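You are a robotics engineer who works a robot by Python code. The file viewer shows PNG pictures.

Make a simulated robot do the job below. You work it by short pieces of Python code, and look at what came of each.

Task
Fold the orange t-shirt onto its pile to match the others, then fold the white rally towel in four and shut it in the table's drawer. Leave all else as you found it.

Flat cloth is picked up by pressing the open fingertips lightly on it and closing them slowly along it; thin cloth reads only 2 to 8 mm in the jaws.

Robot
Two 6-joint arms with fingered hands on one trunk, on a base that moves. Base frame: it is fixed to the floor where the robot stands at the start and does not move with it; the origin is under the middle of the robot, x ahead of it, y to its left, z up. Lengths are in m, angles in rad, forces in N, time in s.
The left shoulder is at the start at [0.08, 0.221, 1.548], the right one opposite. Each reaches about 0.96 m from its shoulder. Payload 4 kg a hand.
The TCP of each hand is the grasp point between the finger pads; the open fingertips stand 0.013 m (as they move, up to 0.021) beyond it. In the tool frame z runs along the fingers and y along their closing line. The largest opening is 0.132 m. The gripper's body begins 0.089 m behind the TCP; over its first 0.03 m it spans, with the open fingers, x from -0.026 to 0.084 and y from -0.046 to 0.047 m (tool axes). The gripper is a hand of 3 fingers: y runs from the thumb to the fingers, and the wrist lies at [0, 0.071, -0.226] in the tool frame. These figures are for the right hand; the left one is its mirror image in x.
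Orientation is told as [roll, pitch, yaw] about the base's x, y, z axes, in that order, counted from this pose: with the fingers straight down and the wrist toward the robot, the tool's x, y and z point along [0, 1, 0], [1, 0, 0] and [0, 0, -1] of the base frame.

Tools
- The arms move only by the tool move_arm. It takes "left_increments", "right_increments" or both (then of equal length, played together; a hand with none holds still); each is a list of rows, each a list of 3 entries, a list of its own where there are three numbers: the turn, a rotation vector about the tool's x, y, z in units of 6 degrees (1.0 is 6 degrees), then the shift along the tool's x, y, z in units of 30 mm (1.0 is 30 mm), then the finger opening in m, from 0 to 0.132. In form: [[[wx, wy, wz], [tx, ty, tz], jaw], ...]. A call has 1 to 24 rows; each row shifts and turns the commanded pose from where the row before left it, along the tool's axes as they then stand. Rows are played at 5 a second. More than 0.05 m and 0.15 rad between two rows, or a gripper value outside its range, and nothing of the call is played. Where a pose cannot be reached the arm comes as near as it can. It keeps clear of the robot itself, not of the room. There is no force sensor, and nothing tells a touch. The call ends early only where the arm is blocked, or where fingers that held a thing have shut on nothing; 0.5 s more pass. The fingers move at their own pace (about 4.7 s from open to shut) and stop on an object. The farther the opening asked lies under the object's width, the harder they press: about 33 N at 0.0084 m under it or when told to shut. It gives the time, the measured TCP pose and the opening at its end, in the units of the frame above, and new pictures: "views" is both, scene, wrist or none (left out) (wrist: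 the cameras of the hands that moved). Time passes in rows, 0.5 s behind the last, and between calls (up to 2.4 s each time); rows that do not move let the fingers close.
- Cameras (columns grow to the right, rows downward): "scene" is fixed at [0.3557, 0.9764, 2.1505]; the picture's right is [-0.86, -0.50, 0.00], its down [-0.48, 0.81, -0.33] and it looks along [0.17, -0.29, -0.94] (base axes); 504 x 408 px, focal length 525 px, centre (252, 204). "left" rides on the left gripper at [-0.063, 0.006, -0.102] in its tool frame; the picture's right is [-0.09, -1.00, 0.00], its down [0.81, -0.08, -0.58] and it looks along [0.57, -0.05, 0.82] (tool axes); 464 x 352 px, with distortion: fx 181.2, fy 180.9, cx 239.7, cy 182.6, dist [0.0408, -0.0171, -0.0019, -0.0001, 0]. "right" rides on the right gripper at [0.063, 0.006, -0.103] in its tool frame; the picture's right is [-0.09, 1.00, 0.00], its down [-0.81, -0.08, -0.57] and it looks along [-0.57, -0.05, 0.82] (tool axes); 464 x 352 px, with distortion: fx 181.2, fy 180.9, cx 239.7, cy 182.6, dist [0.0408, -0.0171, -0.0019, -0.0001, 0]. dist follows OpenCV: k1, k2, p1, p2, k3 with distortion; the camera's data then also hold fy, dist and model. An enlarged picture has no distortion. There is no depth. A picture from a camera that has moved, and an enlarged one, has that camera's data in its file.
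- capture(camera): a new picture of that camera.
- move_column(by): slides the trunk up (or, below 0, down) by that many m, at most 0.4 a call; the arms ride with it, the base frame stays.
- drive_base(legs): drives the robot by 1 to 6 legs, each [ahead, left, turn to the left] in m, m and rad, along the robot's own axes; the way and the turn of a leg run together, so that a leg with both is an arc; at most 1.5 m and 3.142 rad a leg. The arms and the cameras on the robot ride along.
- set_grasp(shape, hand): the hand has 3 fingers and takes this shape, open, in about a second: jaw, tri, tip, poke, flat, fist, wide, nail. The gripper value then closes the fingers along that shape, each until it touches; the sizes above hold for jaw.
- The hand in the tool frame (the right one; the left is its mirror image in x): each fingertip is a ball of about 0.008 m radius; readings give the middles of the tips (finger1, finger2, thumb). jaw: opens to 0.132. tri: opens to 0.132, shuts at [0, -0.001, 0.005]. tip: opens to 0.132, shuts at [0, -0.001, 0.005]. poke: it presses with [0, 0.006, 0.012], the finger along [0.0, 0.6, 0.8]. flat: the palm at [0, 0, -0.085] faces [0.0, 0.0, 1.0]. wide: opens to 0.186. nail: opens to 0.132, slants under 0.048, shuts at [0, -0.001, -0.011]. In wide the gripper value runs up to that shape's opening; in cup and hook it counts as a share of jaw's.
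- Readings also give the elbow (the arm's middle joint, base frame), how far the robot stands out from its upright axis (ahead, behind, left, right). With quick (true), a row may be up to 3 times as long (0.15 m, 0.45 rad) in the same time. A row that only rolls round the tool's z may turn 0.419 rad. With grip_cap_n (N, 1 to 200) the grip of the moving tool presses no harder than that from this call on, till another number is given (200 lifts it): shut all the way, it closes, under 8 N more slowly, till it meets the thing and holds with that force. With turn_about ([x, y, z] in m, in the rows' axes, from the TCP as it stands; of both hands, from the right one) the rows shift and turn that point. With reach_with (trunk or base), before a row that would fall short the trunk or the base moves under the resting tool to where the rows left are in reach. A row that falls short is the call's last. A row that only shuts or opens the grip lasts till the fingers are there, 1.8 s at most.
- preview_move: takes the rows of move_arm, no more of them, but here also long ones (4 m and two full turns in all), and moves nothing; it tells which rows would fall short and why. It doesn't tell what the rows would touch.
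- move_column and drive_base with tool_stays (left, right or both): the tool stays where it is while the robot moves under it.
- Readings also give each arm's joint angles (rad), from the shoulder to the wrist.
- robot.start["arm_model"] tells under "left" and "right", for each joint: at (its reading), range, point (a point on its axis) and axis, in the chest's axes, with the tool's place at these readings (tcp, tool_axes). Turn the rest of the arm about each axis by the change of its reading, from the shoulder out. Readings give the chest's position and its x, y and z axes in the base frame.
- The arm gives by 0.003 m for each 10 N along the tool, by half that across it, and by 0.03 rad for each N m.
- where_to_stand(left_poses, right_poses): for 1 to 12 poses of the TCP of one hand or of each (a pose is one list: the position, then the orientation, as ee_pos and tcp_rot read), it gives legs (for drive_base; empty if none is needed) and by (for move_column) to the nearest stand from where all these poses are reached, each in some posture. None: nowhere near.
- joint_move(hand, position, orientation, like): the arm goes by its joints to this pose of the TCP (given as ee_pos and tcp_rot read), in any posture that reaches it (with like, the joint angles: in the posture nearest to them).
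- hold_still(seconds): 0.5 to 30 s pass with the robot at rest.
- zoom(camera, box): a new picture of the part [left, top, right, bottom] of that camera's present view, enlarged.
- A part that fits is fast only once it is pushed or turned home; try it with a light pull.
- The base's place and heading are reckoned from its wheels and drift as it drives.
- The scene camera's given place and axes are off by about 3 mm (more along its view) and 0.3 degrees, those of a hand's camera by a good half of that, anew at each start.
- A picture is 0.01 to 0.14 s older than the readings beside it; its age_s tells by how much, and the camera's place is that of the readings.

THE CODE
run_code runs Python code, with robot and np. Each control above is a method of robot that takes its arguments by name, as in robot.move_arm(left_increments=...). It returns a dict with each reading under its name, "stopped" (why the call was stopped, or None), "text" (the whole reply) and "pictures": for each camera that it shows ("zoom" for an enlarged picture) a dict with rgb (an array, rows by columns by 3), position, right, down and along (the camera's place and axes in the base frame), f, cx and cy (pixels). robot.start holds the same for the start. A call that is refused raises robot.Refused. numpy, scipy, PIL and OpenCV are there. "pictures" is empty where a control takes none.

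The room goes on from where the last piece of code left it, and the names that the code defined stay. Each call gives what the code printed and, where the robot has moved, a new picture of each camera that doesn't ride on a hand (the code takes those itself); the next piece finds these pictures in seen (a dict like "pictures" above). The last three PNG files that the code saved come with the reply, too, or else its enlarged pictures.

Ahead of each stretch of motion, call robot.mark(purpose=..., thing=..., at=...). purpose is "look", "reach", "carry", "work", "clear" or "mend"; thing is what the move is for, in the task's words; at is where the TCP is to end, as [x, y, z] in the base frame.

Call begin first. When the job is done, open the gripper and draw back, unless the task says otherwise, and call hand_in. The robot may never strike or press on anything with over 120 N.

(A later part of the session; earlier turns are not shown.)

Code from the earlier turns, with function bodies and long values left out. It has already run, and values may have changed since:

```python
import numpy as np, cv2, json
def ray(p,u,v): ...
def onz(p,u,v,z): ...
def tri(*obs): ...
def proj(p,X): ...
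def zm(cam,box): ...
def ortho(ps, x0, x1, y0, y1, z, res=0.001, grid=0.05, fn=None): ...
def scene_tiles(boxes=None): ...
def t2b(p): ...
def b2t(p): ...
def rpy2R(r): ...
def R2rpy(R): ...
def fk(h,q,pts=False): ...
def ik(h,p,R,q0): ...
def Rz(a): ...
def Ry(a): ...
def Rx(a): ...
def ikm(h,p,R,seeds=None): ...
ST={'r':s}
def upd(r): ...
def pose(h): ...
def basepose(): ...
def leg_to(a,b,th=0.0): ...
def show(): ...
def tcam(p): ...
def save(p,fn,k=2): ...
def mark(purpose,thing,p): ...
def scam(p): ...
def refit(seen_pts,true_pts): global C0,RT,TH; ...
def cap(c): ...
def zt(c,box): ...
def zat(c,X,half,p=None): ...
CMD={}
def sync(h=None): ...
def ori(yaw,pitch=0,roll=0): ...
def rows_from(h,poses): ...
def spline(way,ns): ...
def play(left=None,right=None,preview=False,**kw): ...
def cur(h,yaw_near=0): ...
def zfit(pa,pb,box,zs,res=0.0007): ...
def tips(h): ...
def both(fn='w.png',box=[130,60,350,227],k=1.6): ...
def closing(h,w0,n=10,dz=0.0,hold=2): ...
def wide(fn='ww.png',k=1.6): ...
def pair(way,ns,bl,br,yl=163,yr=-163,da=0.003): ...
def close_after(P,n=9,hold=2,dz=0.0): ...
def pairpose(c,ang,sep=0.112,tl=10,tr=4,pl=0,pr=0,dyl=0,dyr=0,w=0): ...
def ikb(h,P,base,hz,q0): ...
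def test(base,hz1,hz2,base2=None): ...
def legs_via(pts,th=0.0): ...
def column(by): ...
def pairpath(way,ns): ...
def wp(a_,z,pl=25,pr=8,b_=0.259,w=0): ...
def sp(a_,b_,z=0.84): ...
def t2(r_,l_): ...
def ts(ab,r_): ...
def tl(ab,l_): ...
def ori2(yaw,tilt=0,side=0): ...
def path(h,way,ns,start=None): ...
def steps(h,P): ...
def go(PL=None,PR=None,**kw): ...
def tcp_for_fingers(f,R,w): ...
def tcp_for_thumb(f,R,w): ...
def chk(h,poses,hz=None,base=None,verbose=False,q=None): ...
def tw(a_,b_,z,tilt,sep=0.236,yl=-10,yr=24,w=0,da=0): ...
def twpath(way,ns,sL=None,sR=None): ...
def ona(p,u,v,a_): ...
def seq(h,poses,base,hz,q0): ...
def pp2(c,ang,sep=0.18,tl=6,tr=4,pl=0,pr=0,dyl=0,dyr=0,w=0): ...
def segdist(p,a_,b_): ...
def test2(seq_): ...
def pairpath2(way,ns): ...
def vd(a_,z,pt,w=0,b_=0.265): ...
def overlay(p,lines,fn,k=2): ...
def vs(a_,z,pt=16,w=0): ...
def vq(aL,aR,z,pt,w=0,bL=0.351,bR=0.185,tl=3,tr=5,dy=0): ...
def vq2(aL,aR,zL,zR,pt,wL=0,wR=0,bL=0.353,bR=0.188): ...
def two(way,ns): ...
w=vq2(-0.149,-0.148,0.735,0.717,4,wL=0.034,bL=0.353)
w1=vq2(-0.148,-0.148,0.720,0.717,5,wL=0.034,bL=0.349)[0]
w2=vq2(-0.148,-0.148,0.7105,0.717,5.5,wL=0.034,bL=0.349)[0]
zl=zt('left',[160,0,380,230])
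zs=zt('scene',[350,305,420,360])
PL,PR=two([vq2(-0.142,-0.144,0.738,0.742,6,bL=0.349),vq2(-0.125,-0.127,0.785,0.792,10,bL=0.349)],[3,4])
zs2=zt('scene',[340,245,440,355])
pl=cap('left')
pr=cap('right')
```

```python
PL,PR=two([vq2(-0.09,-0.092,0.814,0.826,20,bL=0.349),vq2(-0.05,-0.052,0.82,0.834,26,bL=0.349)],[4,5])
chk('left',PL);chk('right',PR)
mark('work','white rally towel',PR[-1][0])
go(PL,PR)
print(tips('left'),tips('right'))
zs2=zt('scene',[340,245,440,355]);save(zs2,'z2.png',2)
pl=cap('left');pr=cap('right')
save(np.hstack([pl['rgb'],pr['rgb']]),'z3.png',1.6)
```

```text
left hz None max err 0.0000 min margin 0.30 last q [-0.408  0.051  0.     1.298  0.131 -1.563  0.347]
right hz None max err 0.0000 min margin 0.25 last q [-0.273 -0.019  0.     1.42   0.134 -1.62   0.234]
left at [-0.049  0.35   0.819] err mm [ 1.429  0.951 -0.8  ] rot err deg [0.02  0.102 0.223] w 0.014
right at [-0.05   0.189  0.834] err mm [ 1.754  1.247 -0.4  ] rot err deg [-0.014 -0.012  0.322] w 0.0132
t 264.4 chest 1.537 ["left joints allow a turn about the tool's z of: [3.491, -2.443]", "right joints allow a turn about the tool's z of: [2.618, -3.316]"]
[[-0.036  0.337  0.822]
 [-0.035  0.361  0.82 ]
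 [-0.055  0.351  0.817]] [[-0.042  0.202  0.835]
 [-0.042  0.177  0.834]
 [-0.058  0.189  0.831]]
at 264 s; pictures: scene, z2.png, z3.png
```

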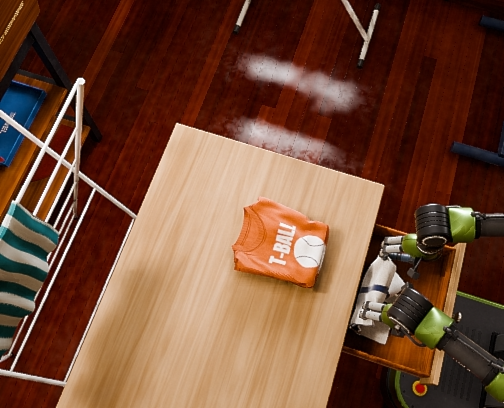

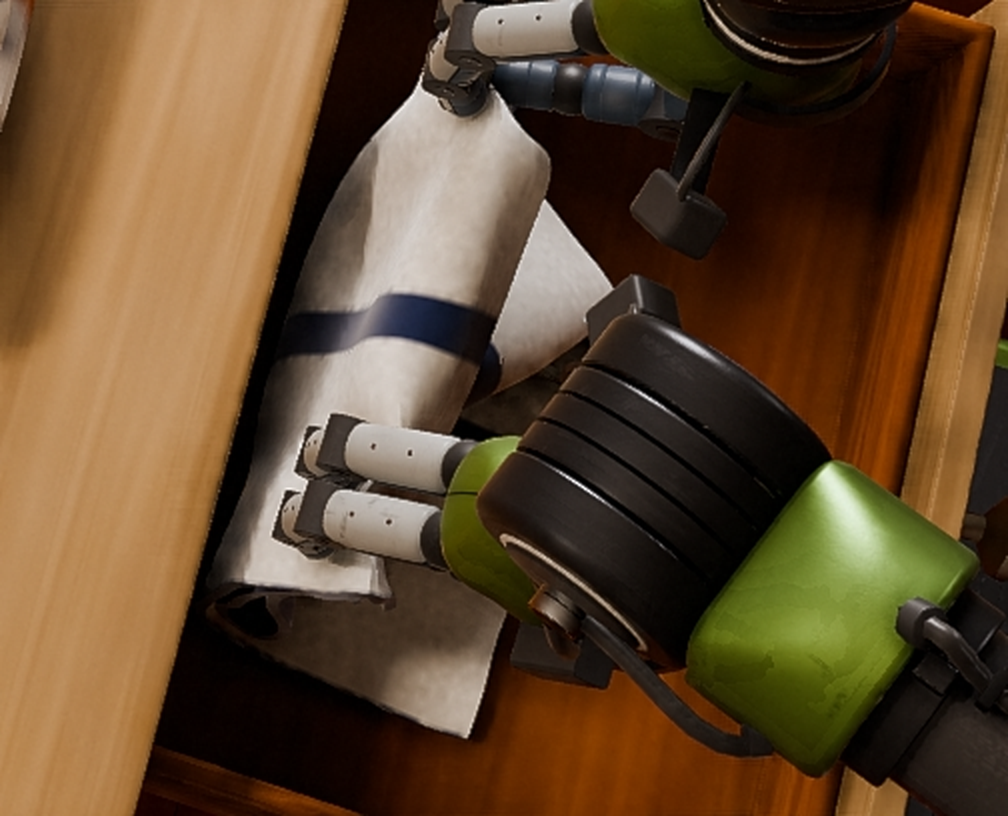

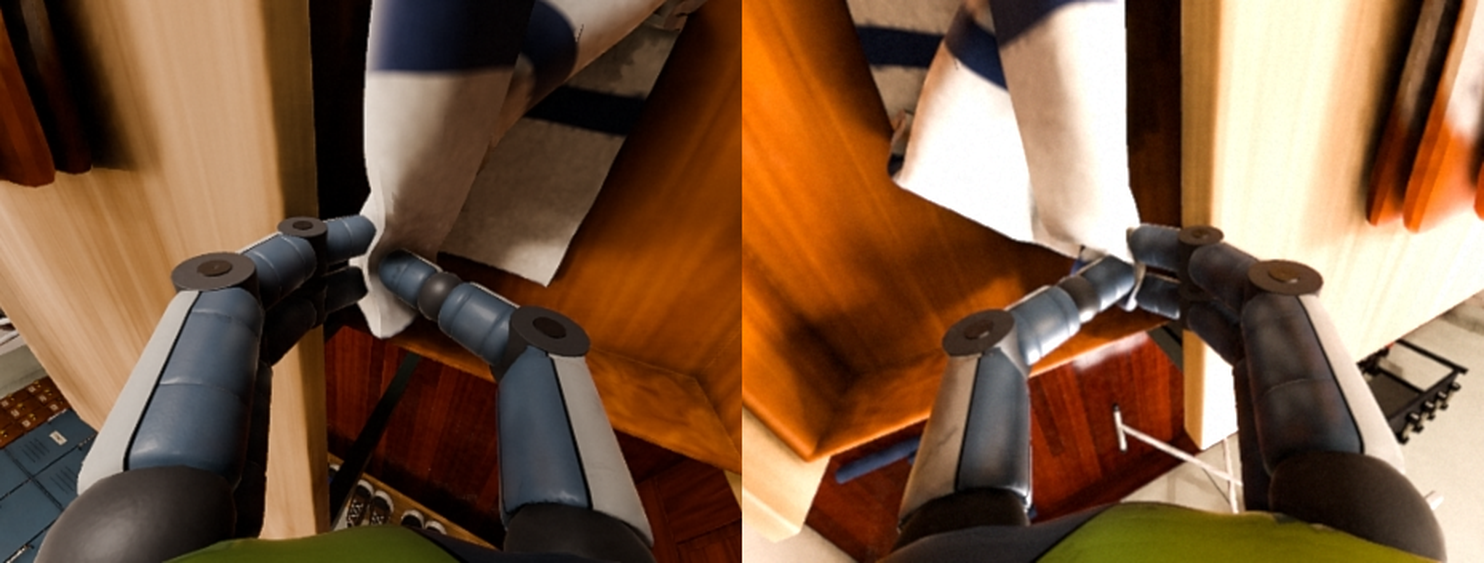

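```python
zr=zt('right',[50,0,290,200]);save(zr,'z1.png',2.2)
zl=zt('left',[270,0,464,150]);save(zl,'z3.png',2.2)
zs3=zt('scene',[360,245,415,310]);save(zs3,'z2.png',2.2)
```

```text
at 264 s; pictures: z1.png, z3.png, z2.png
```

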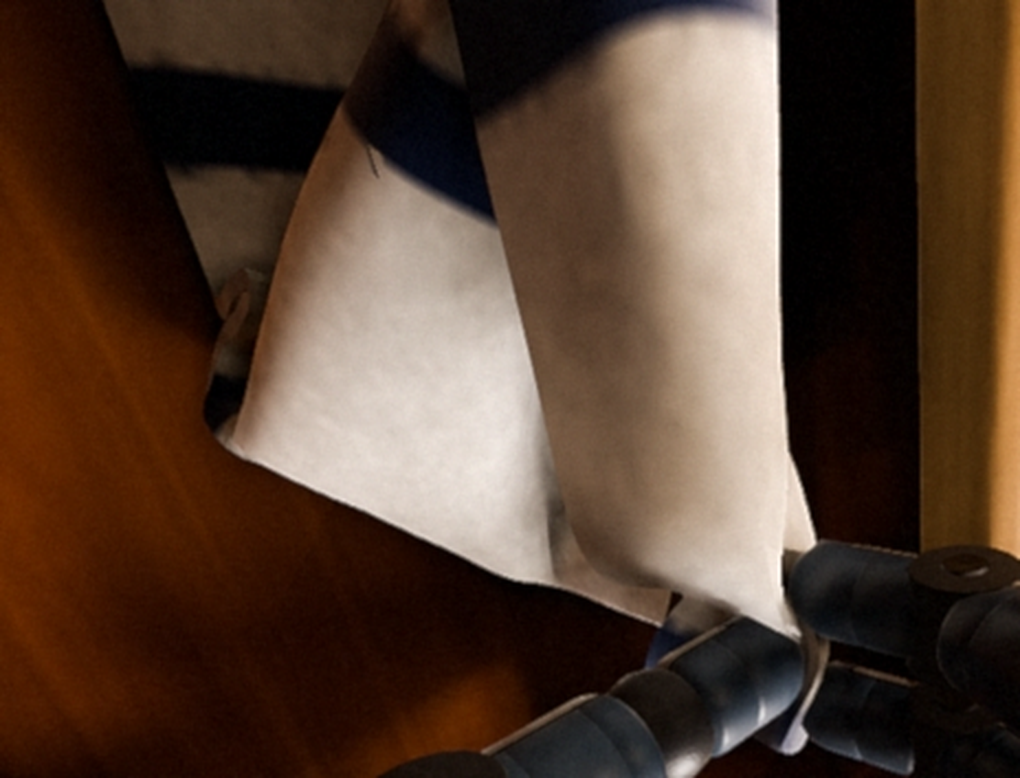

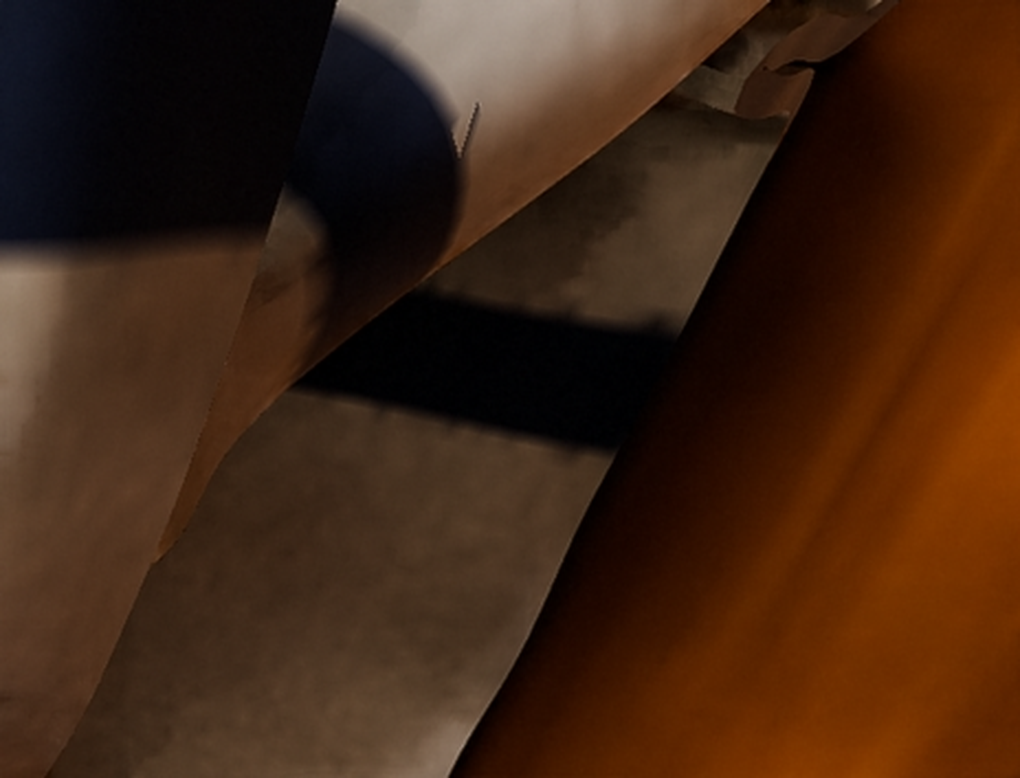

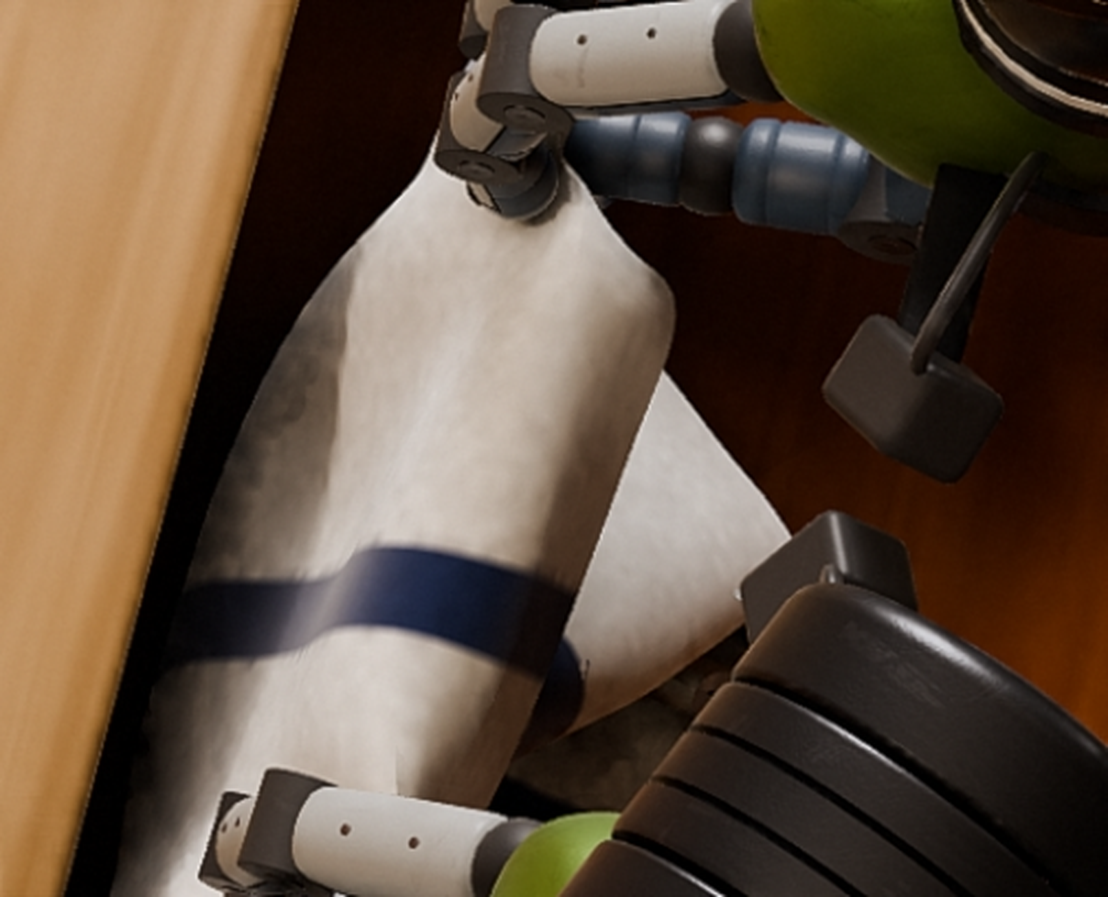

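```python
zs=zt('scene',[355,312,395,348]);save(zs,'z2.png',2)
def brighten(p,g=0.55):return (255*(p['rgb']/255.)**g).astype(np.uint8)
save(brighten(zs),'z2.png',2)
zl=zt('left',[210,40,370,220]);save(brighten(zl,0.7),'z3.png',2.2)
zs3=zt('scene',[345,255,425,350]);save(brighten(zs3,0.6),'z1.png',2.2)
```

```text
at 264 s; pictures: z2.png, z3.png, z1.png
```

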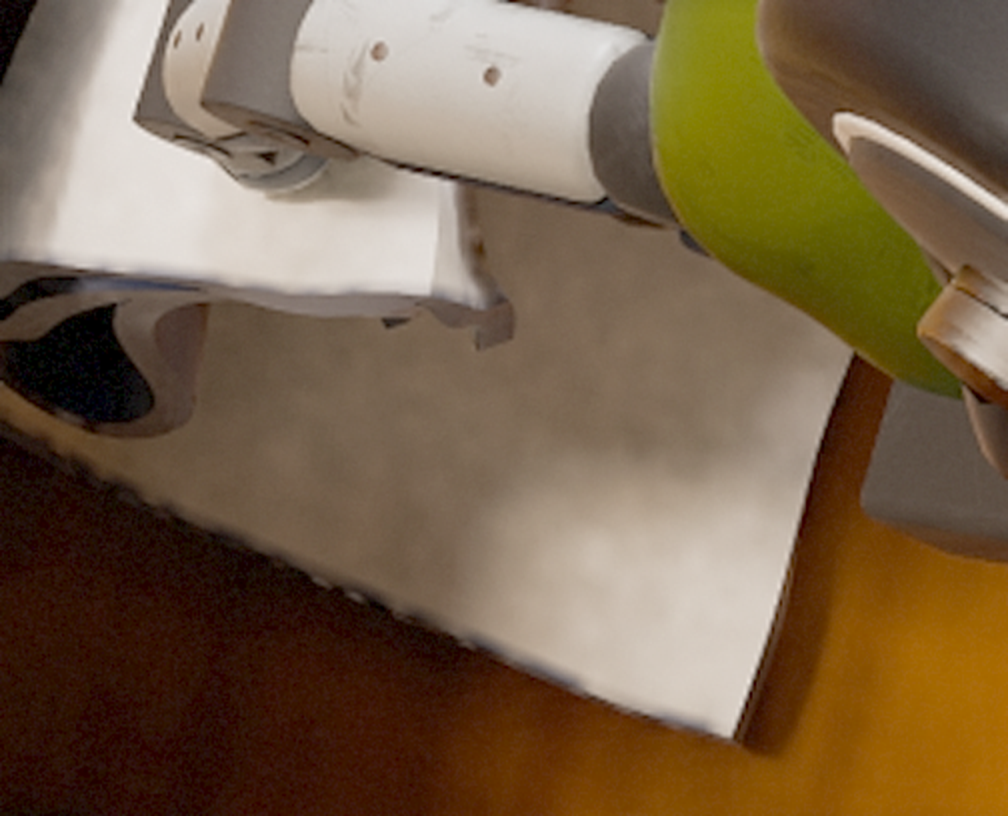

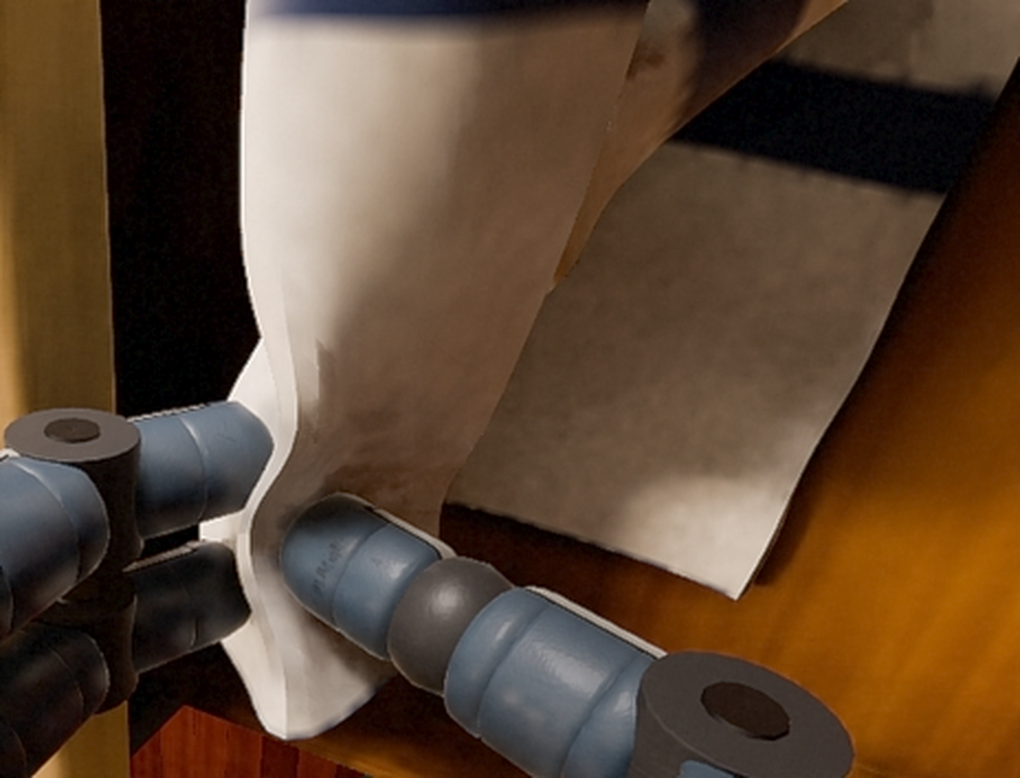

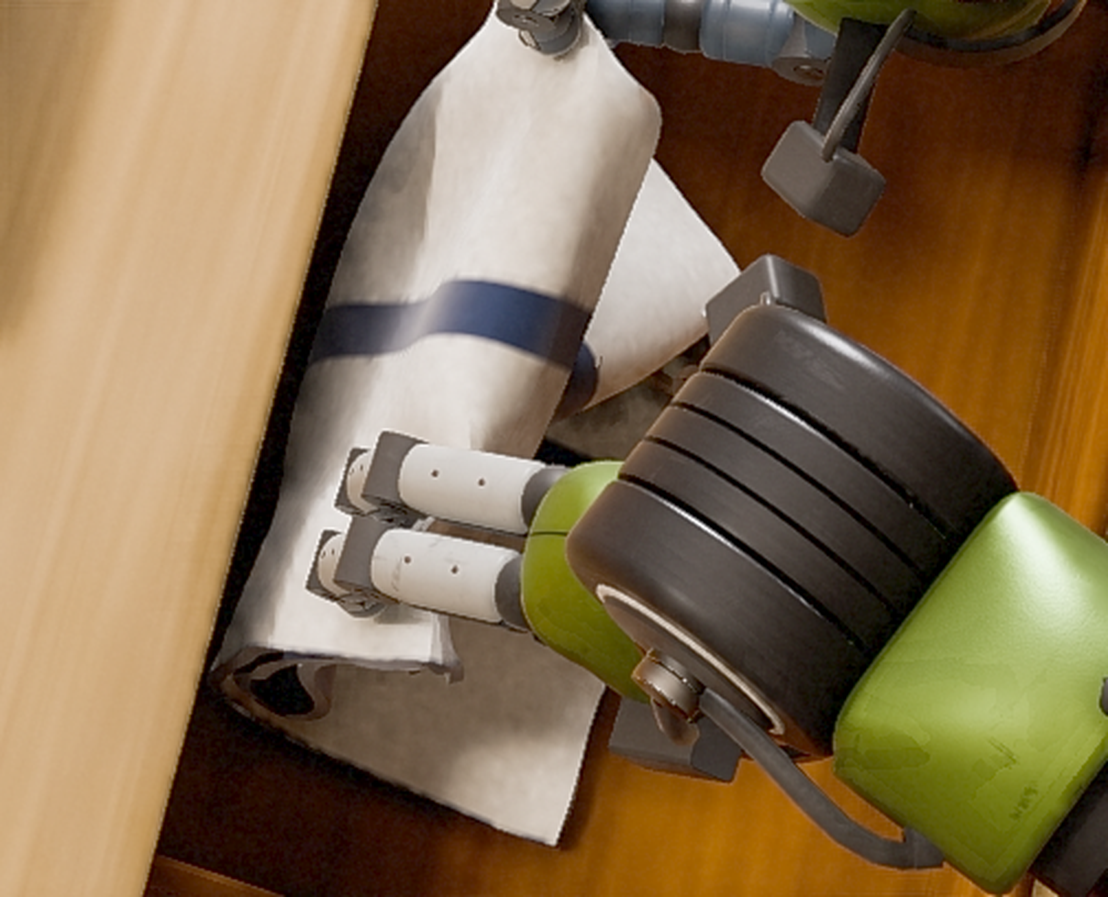

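```python
print('L4 corner',onz(zs,742/2,742/2,0.698))
PL,PR=two([vq2(-0.09,-0.092,0.808,0.818,20,bL=0.349),vq2(-0.125,-0.127,0.775,0.780,10,bL=0.349),vq2(-0.142,-0.145,0.735,0.735,6,bL=0.349),vq2(-0.144,-0.148,0.722,0.720,5,bL=0.350)],[4,4,4,2])
mark('mend','white rally towel',PR[-1][0])
go(PL,PR)
zs2=zt('scene',[340,245,440,355]);save(brighten(zs2,0.7),'z2.png',2)
pl=cap('left');pr=cap('right')
save(np.hstack([pl['rgb'],pr['rgb']]),'z3.png',1.6)
```

```text
L4 corner [-0.126  0.39   0.698]
left at [-0.143  0.351  0.722] err mm [1.463 1.185 0.2  ] rot err deg [-0.207  0.02   0.096] w 0.0136
right at [-0.146  0.189  0.72 ] err mm [1.753 0.798 0.4  ] rot err deg [-0.017 -0.099  0.285] w 0.0128
t 267.7 chest 1.5371 ["left joints allow a turn about the tool's z of: [3.316, -2.443]", "right joints allow a turn about the tool's z of: [2.618, -3.316]"]
at 268 s; pictures: scene, z2.png, z3.png
```

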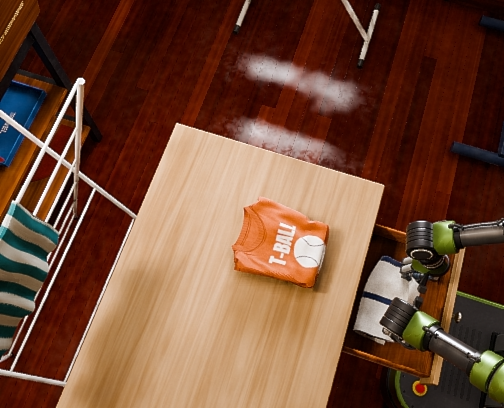

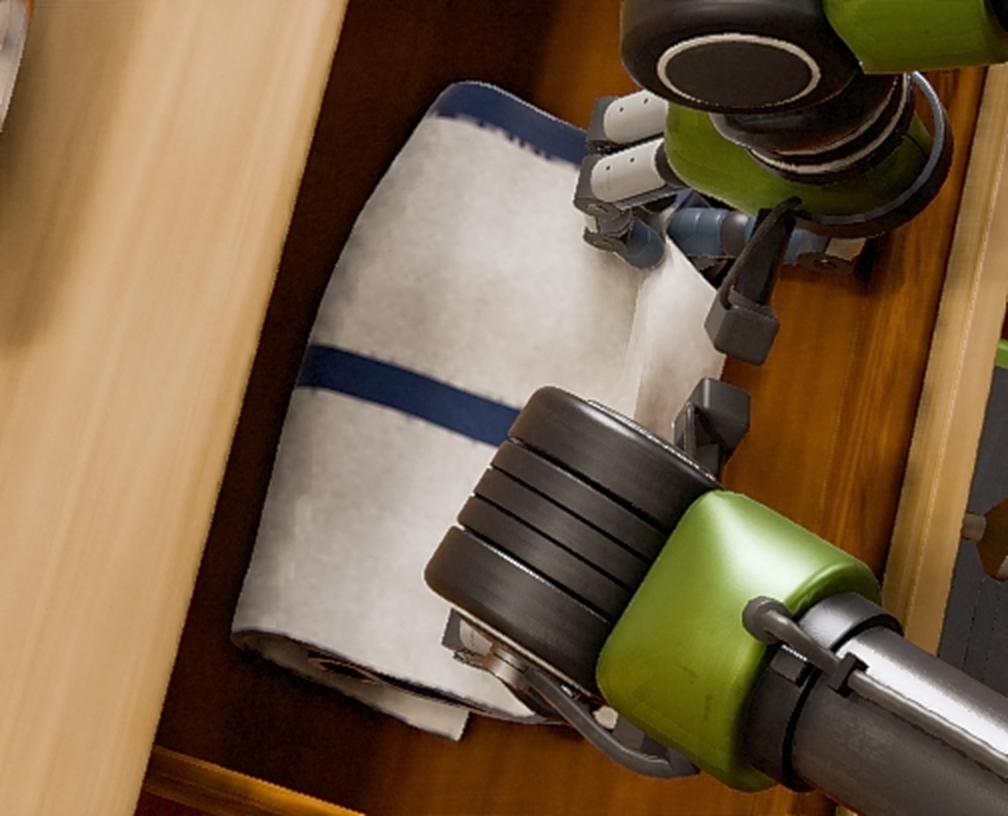

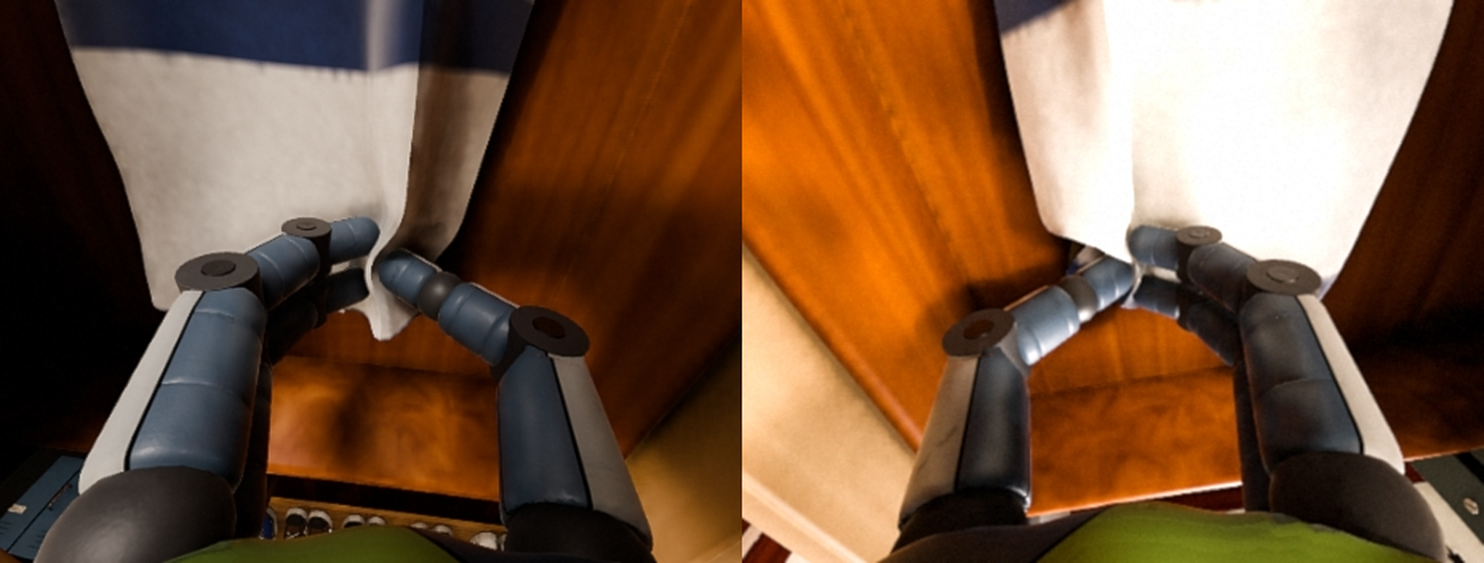

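```python
def RLb(pitch=0,side=0):return ori(90,pitch,side)
R0=CMD['left'][1]
print(ori(90,0,0))
def RRt(pt,tr):return pp2([0,0,0],-90,0.16,0,tr,0,pt)[1][1]
PL=path('left',[([-0.144,0.35,0.728],R0,0.02),([-0.146,0.35,0.748],R0,0.03),([-0.163,0.341,0.742],ori(90,0,0),0.035)],[3,2,12],start=[CMD['left'][0],R0,0.012])
PR=path('right',[([-0.148,0.188,0.720],RRt(5,6),0),([-0.148,0.188,0.720],RRt(4,12),0)],[5,12])
chk('left',PL);chk('right',PR);print(steps('left',PL))
r=play(PL,PR,preview=True)
```

```text
[[-1.  0.  0.]
 [ 0.  1.  0.]
 [ 0.  0. -1.]]
left hz None max err 0.0000 min margin 0.36 last q [-0.354 -0.082  0.     1.166  0.812 -0.986  1.489]
right hz None max err 0.0000 min margin 0.44 last q [-0.201  0.142  0.     0.819  0.279 -1.565  0.034]
[0.133 0.011]
every row is in reach
left fingertips at the last pose, as now bent (base frame): [[0.094, 0.669, 0.737], [0.07, 0.665, 0.737], [0.086, 0.649, 0.742]]
right fingertips at the last pose, as now bent (base frame): [[0.138, 0.524, 0.719], [0.143, 0.501, 0.715], [0.127, 0.509, 0.719]]
at 268 s; pictures: scene
```

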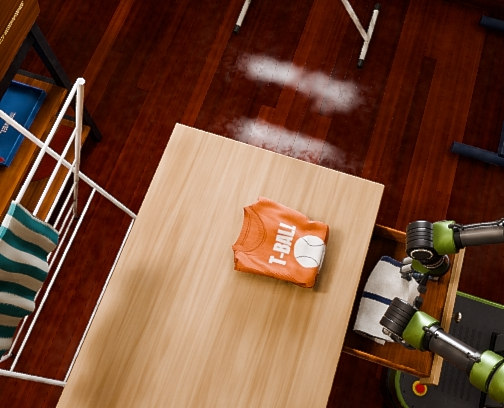

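```python
mark('mend','white rally towel',[-0.163,0.341,0.712])
go(PL,PR)
print(tips('left'))
zs2=zt('scene',[340,245,440,355]);save(brighten(zs2,0.7),'z2.png',2)
pl=cap('left');pr=cap('right')
save(np.hstack([brighten(pl,0.7),pr['rgb']]),'z3.png',1.6)
zl=zt('left',[140,60,360,260]);save(brighten(zl,0.7),'z1.png',2.2)
```

```text
left at [-0.162  0.342  0.741] err mm [ 1.445  1.264 -1.   ] rot err deg [ 0.172  0.114 -0.199] w 0.034
right at [-0.146  0.189  0.719] err mm [ 1.685  0.506 -0.5  ] rot err deg [-0.197  0.104  0.062] w 0.0126
t 271.7 chest 1.5371 ["left joints allow a turn about the tool's z of: [5.061, -0.698]", "right joints allow a turn about the tool's z of: [2.793, -2.967]"]
[[-0.15   0.366  0.737]
 [-0.173  0.367  0.736]
 [-0.162  0.316  0.737]]
at 272 s; pictures: scene, z2.png, z3.png, z1.png
```

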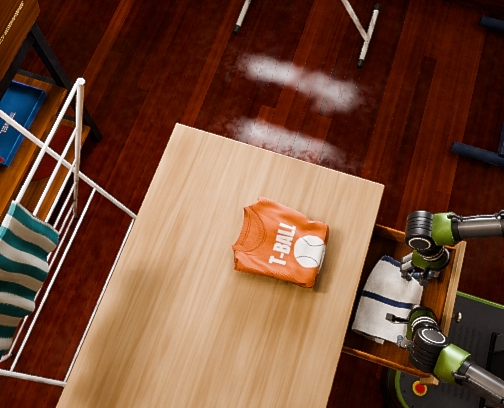

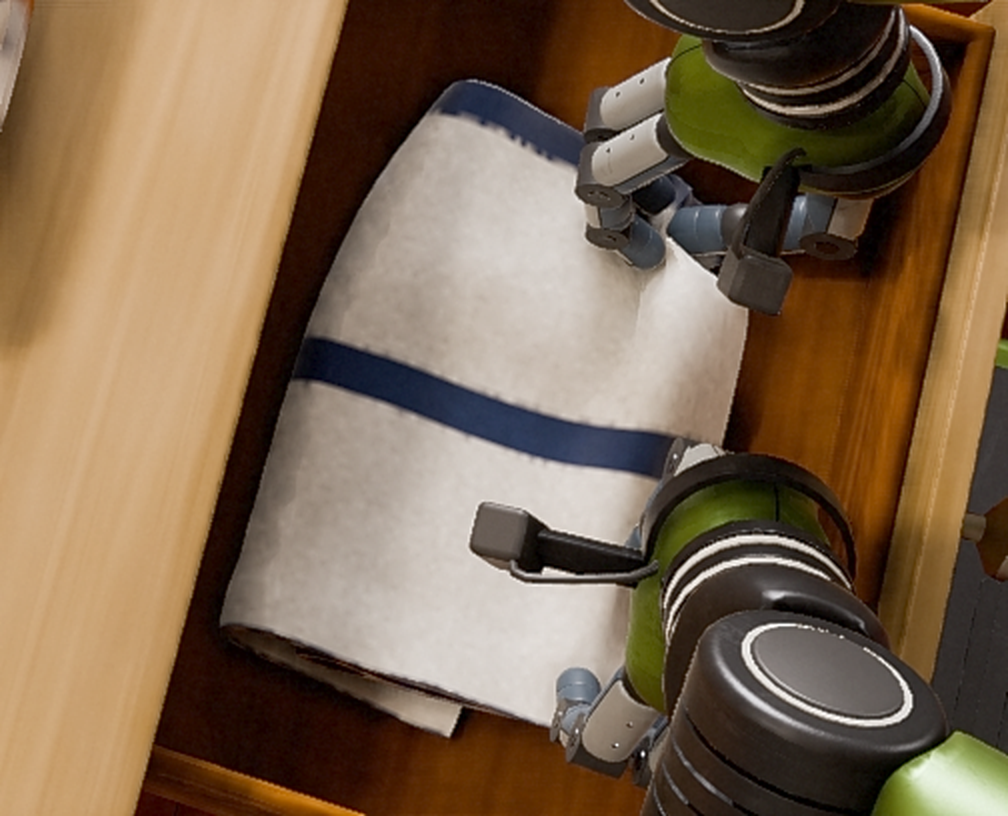

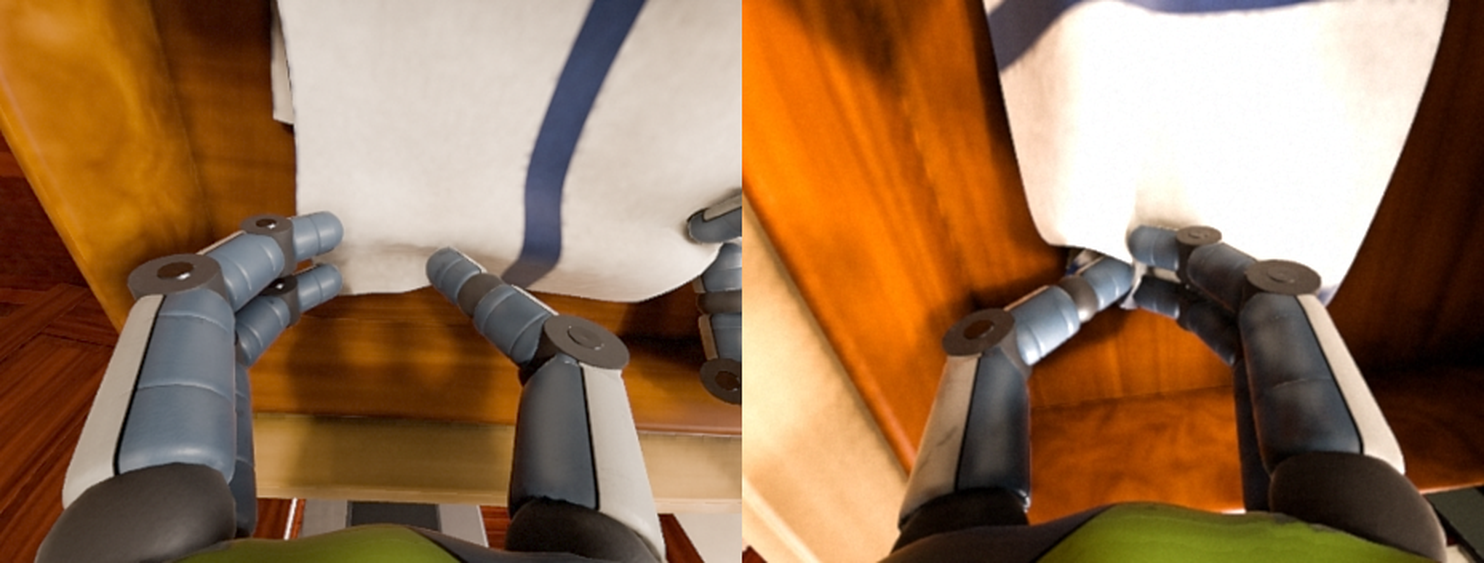

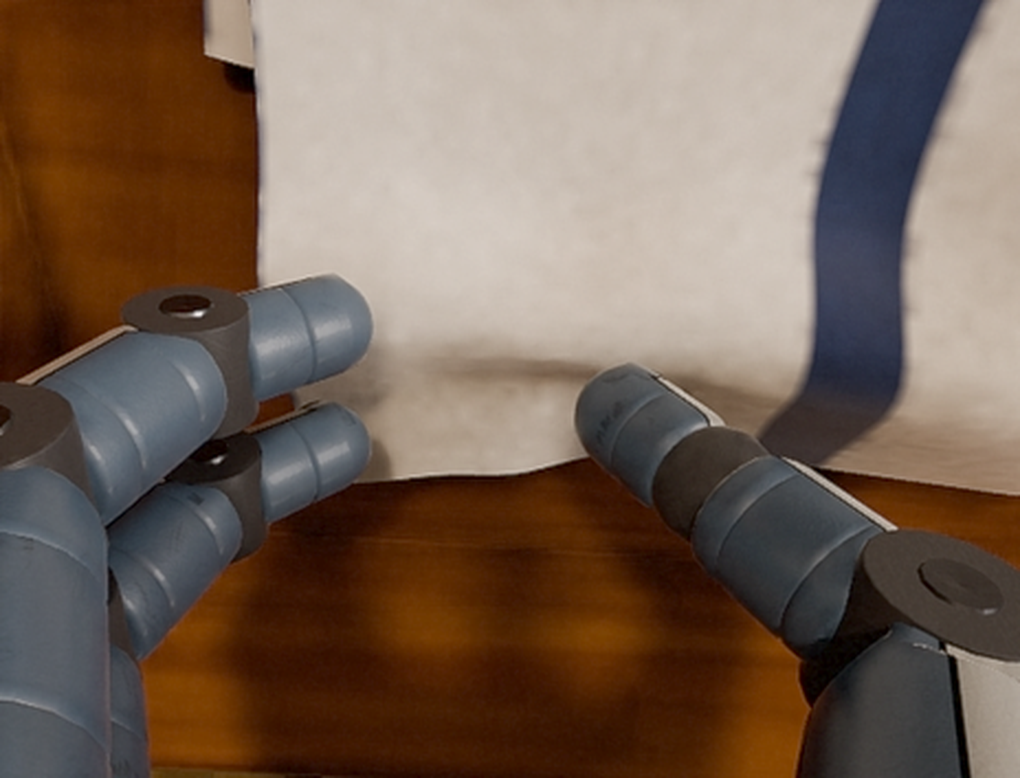

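```python
for z in (0.702,0.712):
    print(z,'edge',[onz(zl,u/2.2,v/2.2,z) for u,v in [(360,483),(500,475),(590,457),(830,465),(1010,495)]])
    print(' left end',[onz(zl,u/2.2,v/2.2,z) for u,v in [(255,70),(260,280),(293,400)]],'L4',onz(zl,205/2.2,55/2.2,0.698),'wave',onz(zl,520/2.2,368/2.2,z))
zs=zt('scene',[350,305,420,360]);save(brighten(zs,0.6),'z2.png',2)
zr=zt('right',[110,0,310,200]);save(zr,'z1.png',2.2)
```

```text
0.702 edge [array([-0.203,  0.366,  0.702]), array([-0.197,  0.332,  0.702]), array([-0.19 ,  0.311,  0.702]), array([-0.187,  0.253,  0.702]), array([-0.191,  0.206,  0.702])]
 left end [array([-0.116,  0.384,  0.702]), array([-0.153,  0.386,  0.702]), array([-0.181,  0.381,  0.702])] L4 [-0.115  0.394  0.698] wave [-0.168  0.331  0.702]
0.712 edge [array([-0.195,  0.364,  0.712]), array([-0.19 ,  0.333,  0.712]), array([-0.183,  0.314,  0.712]), array([-0.181,  0.26 ,  0.712]), array([-0.185,  0.216,  0.712])]
 left end [array([-0.114,  0.381,  0.712]), array([-0.149,  0.383,  0.712]), array([-0.175,  0.378,  0.712])] L4 [-0.115  0.394  0.698] wave [-0.163  0.332  0.712]
at 272 s; pictures: z2.png, z1.png
```

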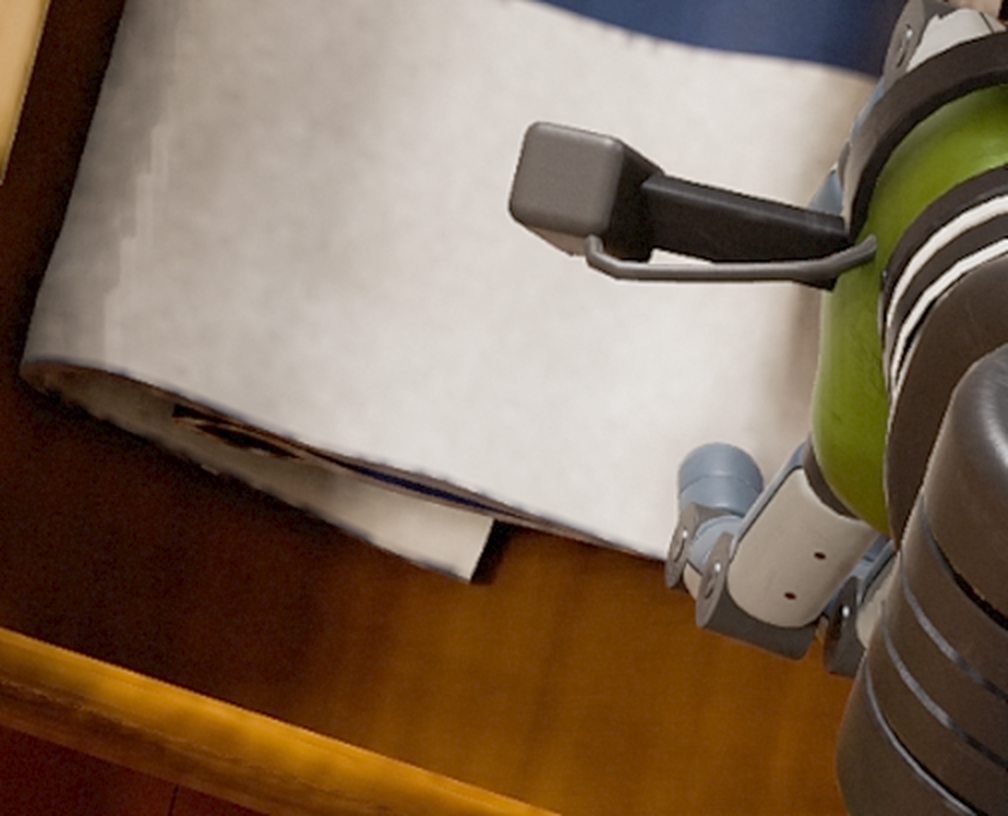

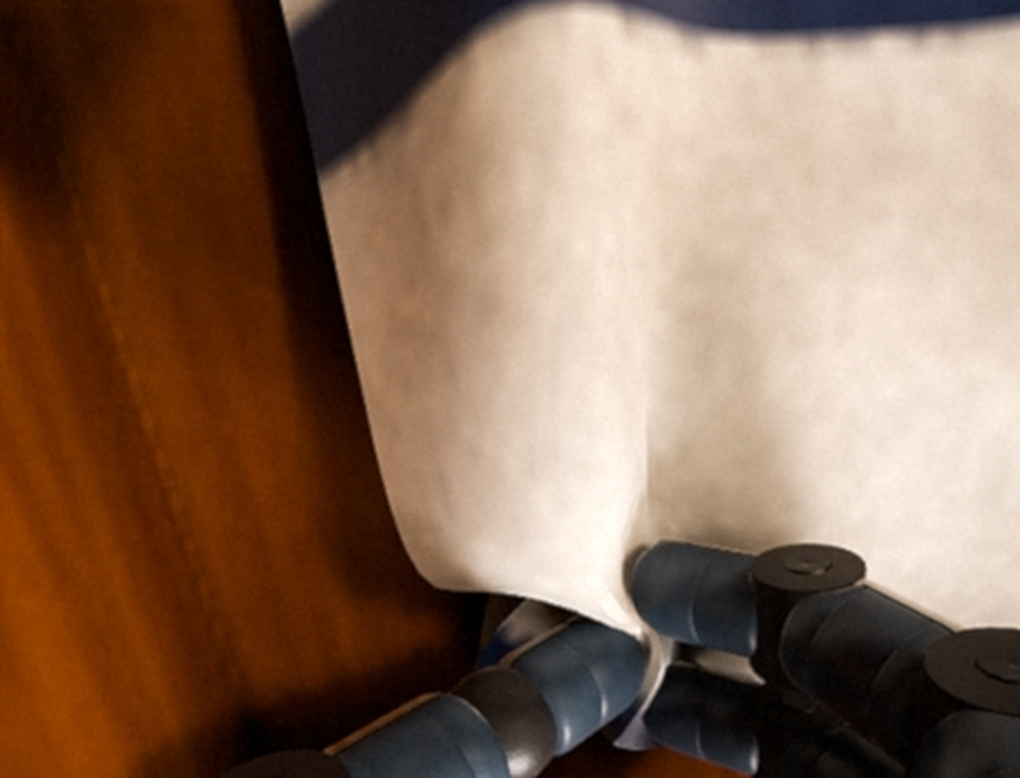

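```python
RB=ori(96,0,0)
pB=np.array([-0.173,0.339,0.7095])
PL=path('left',[(pB+[0,0,0.012],RB,0.036),(pB,RB,0.036)],[3,3])
go(PL,None)
print(tips('left'))
zl=zt('left',[140,60,360,260]);save(brighten(zl,0.7),'z1.png',2.2)
```

```text
left at [-0.171  0.34   0.714] err mm [2.026 0.734 4.2  ] rot err deg [ 0.03  -0.285  0.103] w 0.0368
t 273.4 chest 1.5373 ["left joints allow a turn about the tool's z of: [5.061, -0.524]"]
[[-0.162  0.368  0.709]
 [-0.185  0.365  0.708]
 [-0.168  0.313  0.71 ]]
at 273 s; pictures: scene, z1.png
```

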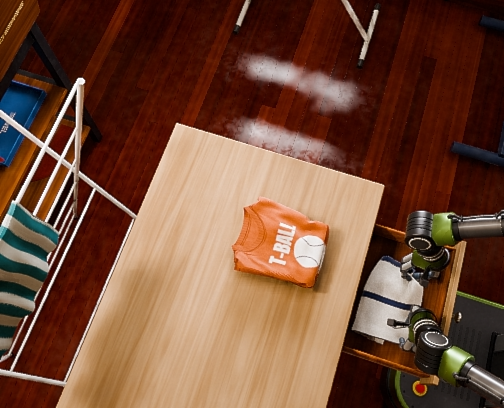

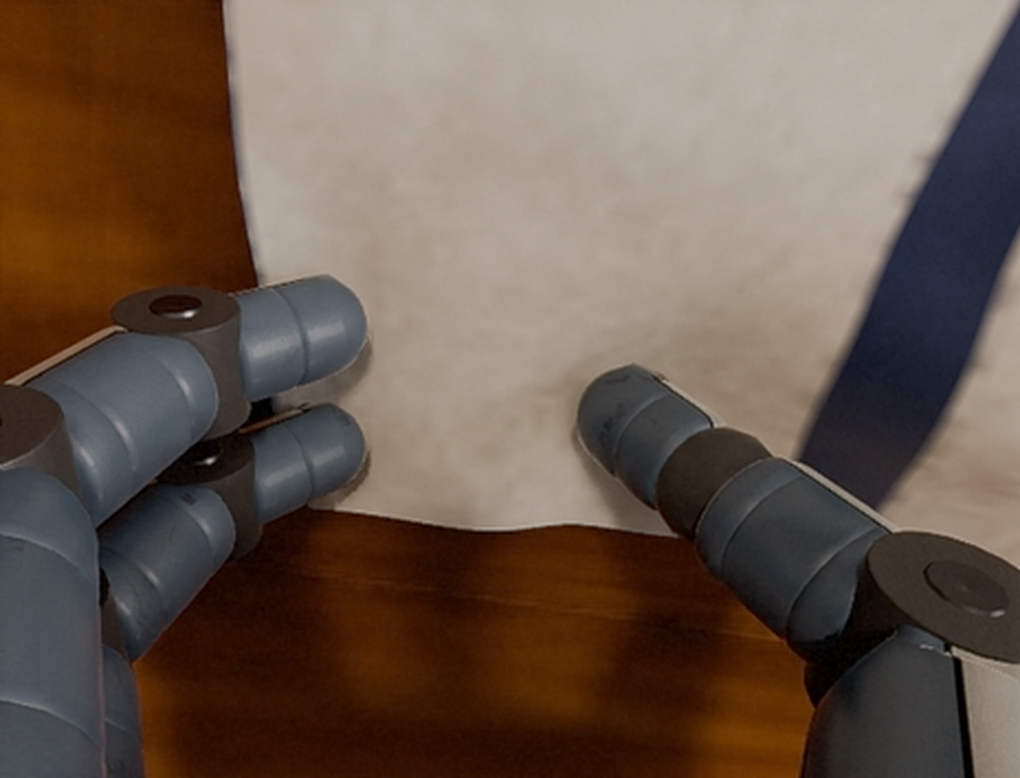

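```python
pB2=pB-0.015*RB[:,1]+[0,0,0.001]
PL=[(pB+(pB2-pB)*i/9,RB,0.036*(1-i/9)) for i in range(1,10)]+[(pB2,RB,0)]*2
go(PL,None)
print(tips('left'),ST['r']['left_fingertips'])
zl=zt('left',[140,60,360,260]);save(brighten(zl,0.7),'z1.png',2.2)
zs2=zt('scene',[340,245,440,355]);save(brighten(zs2,0.7),'z2.png',2)
```

```text
left at [-0.169  0.326  0.712] err mm [2.381 1.856 1.8  ] rot err deg [ 0.138 -0.216  0.217] w 0.0176
t 275.6 chest 1.5371 ["left joints allow a turn about the tool's z of: [5.236, -0.524]"]
[[-0.159  0.339  0.71 ]
 [-0.182  0.336  0.709]
 [-0.168  0.318  0.714]] [[-0.0115, 0.0122, 0.0028], [0.0116, 0.0109, 0.0029], [-0.0007, -0.0076, -0.0013]]
at 276 s; pictures: scene, z1.png, z2.png
```

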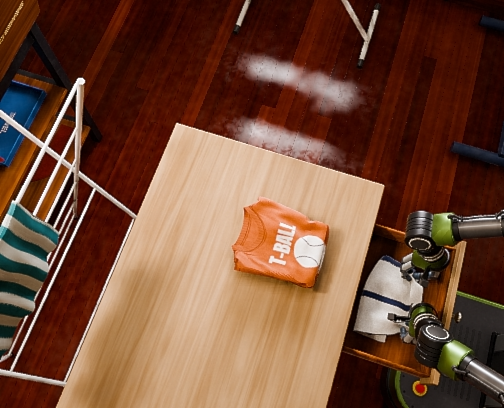

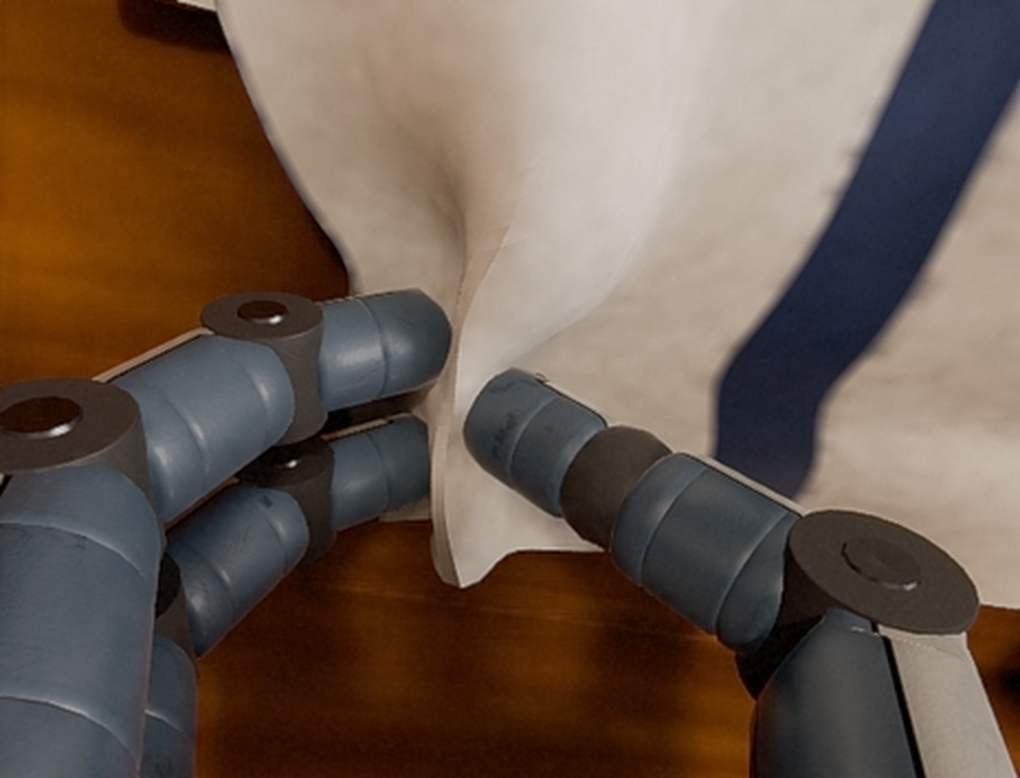

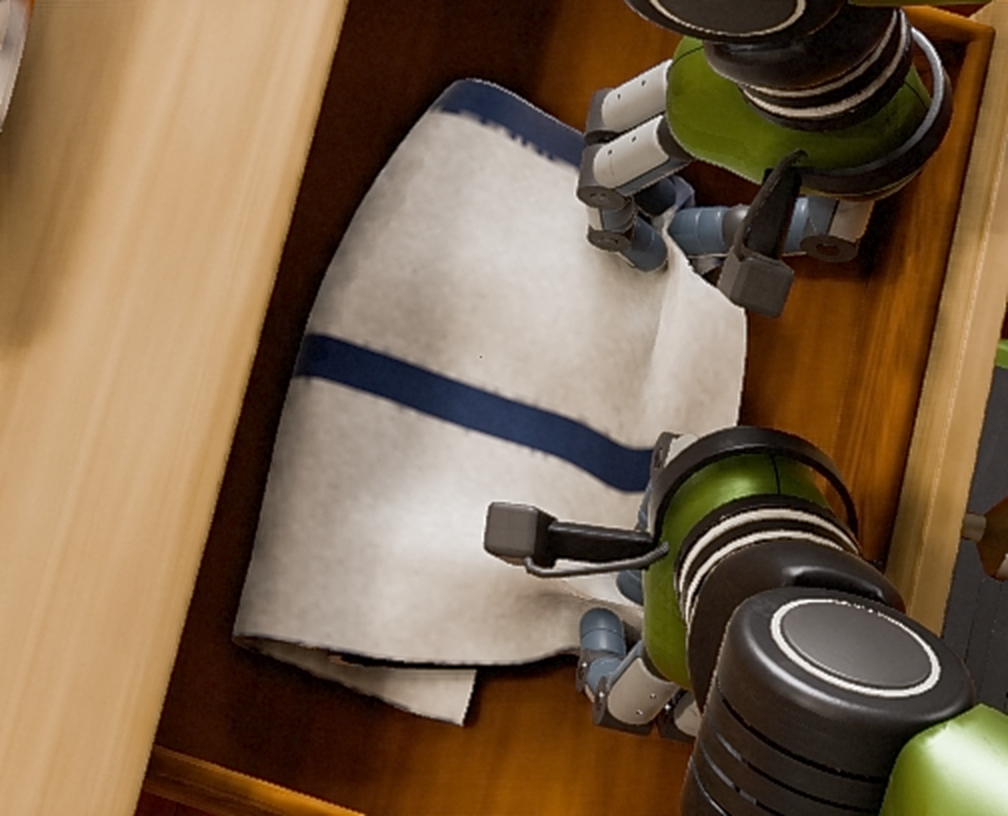

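```python
def vb(a_,z,pl_,pr_,dz=0,da=0,bL=0.326,bR=0.188,yaw=93,tr=10,wL=0,wR=0):
    return (np.array([a_+da,bL,z+dz]),ori(yaw,-pl_,0),wL),(np.array([a_,bR,z]),RRt(pr_,tr),wR)
PL,PR=two([vb(-0.143,0.745,2,6,da=-0.018,yaw=96,tr=12),vb(-0.115,0.80,5,16,da=-0.008),vb(-0.085,0.828,8,22,da=-0.003)],[3,4,3])
chk('left',PL);chk('right',PR)
mark('mend','white rally towel',PR[-1][0])
go(PL,PR)
zs2=zt('scene',[340,245,440,355]);save(brighten(zs2,0.7),'z2.png',2)
pl=cap('left');pr=cap('right')
save(np.hstack([brighten(pl,0.7),pr['rgb']]),'z3.png',1.6)
```

```text
left hz None max err 0.0000 min margin 0.97 last q [-0.355 -0.076  0.     1.43   0.699 -1.042  1.657]
right hz None max err 0.0000 min margin 0.32 last q [-0.228 -0.066  0.     1.449  0.204 -1.668  0.132]
left at [-0.087  0.326  0.827] err mm [ 1.196  0.405 -1.   ] rot err deg [ 0.132 -0.025  0.038] w 0.014
right at [-0.083  0.189  0.827] err mm [ 1.797  0.807 -0.6  ] rot err deg [-0.082  0.113  0.272] w 0.0116
t 278.2 chest 1.537 ["left joints allow a turn about the tool's z of: [5.236, -0.873]", "right joints allow a turn about the tool's z of: [2.793, -3.142]"]
at 278 s; pictures: scene, z2.png, z3.png
```

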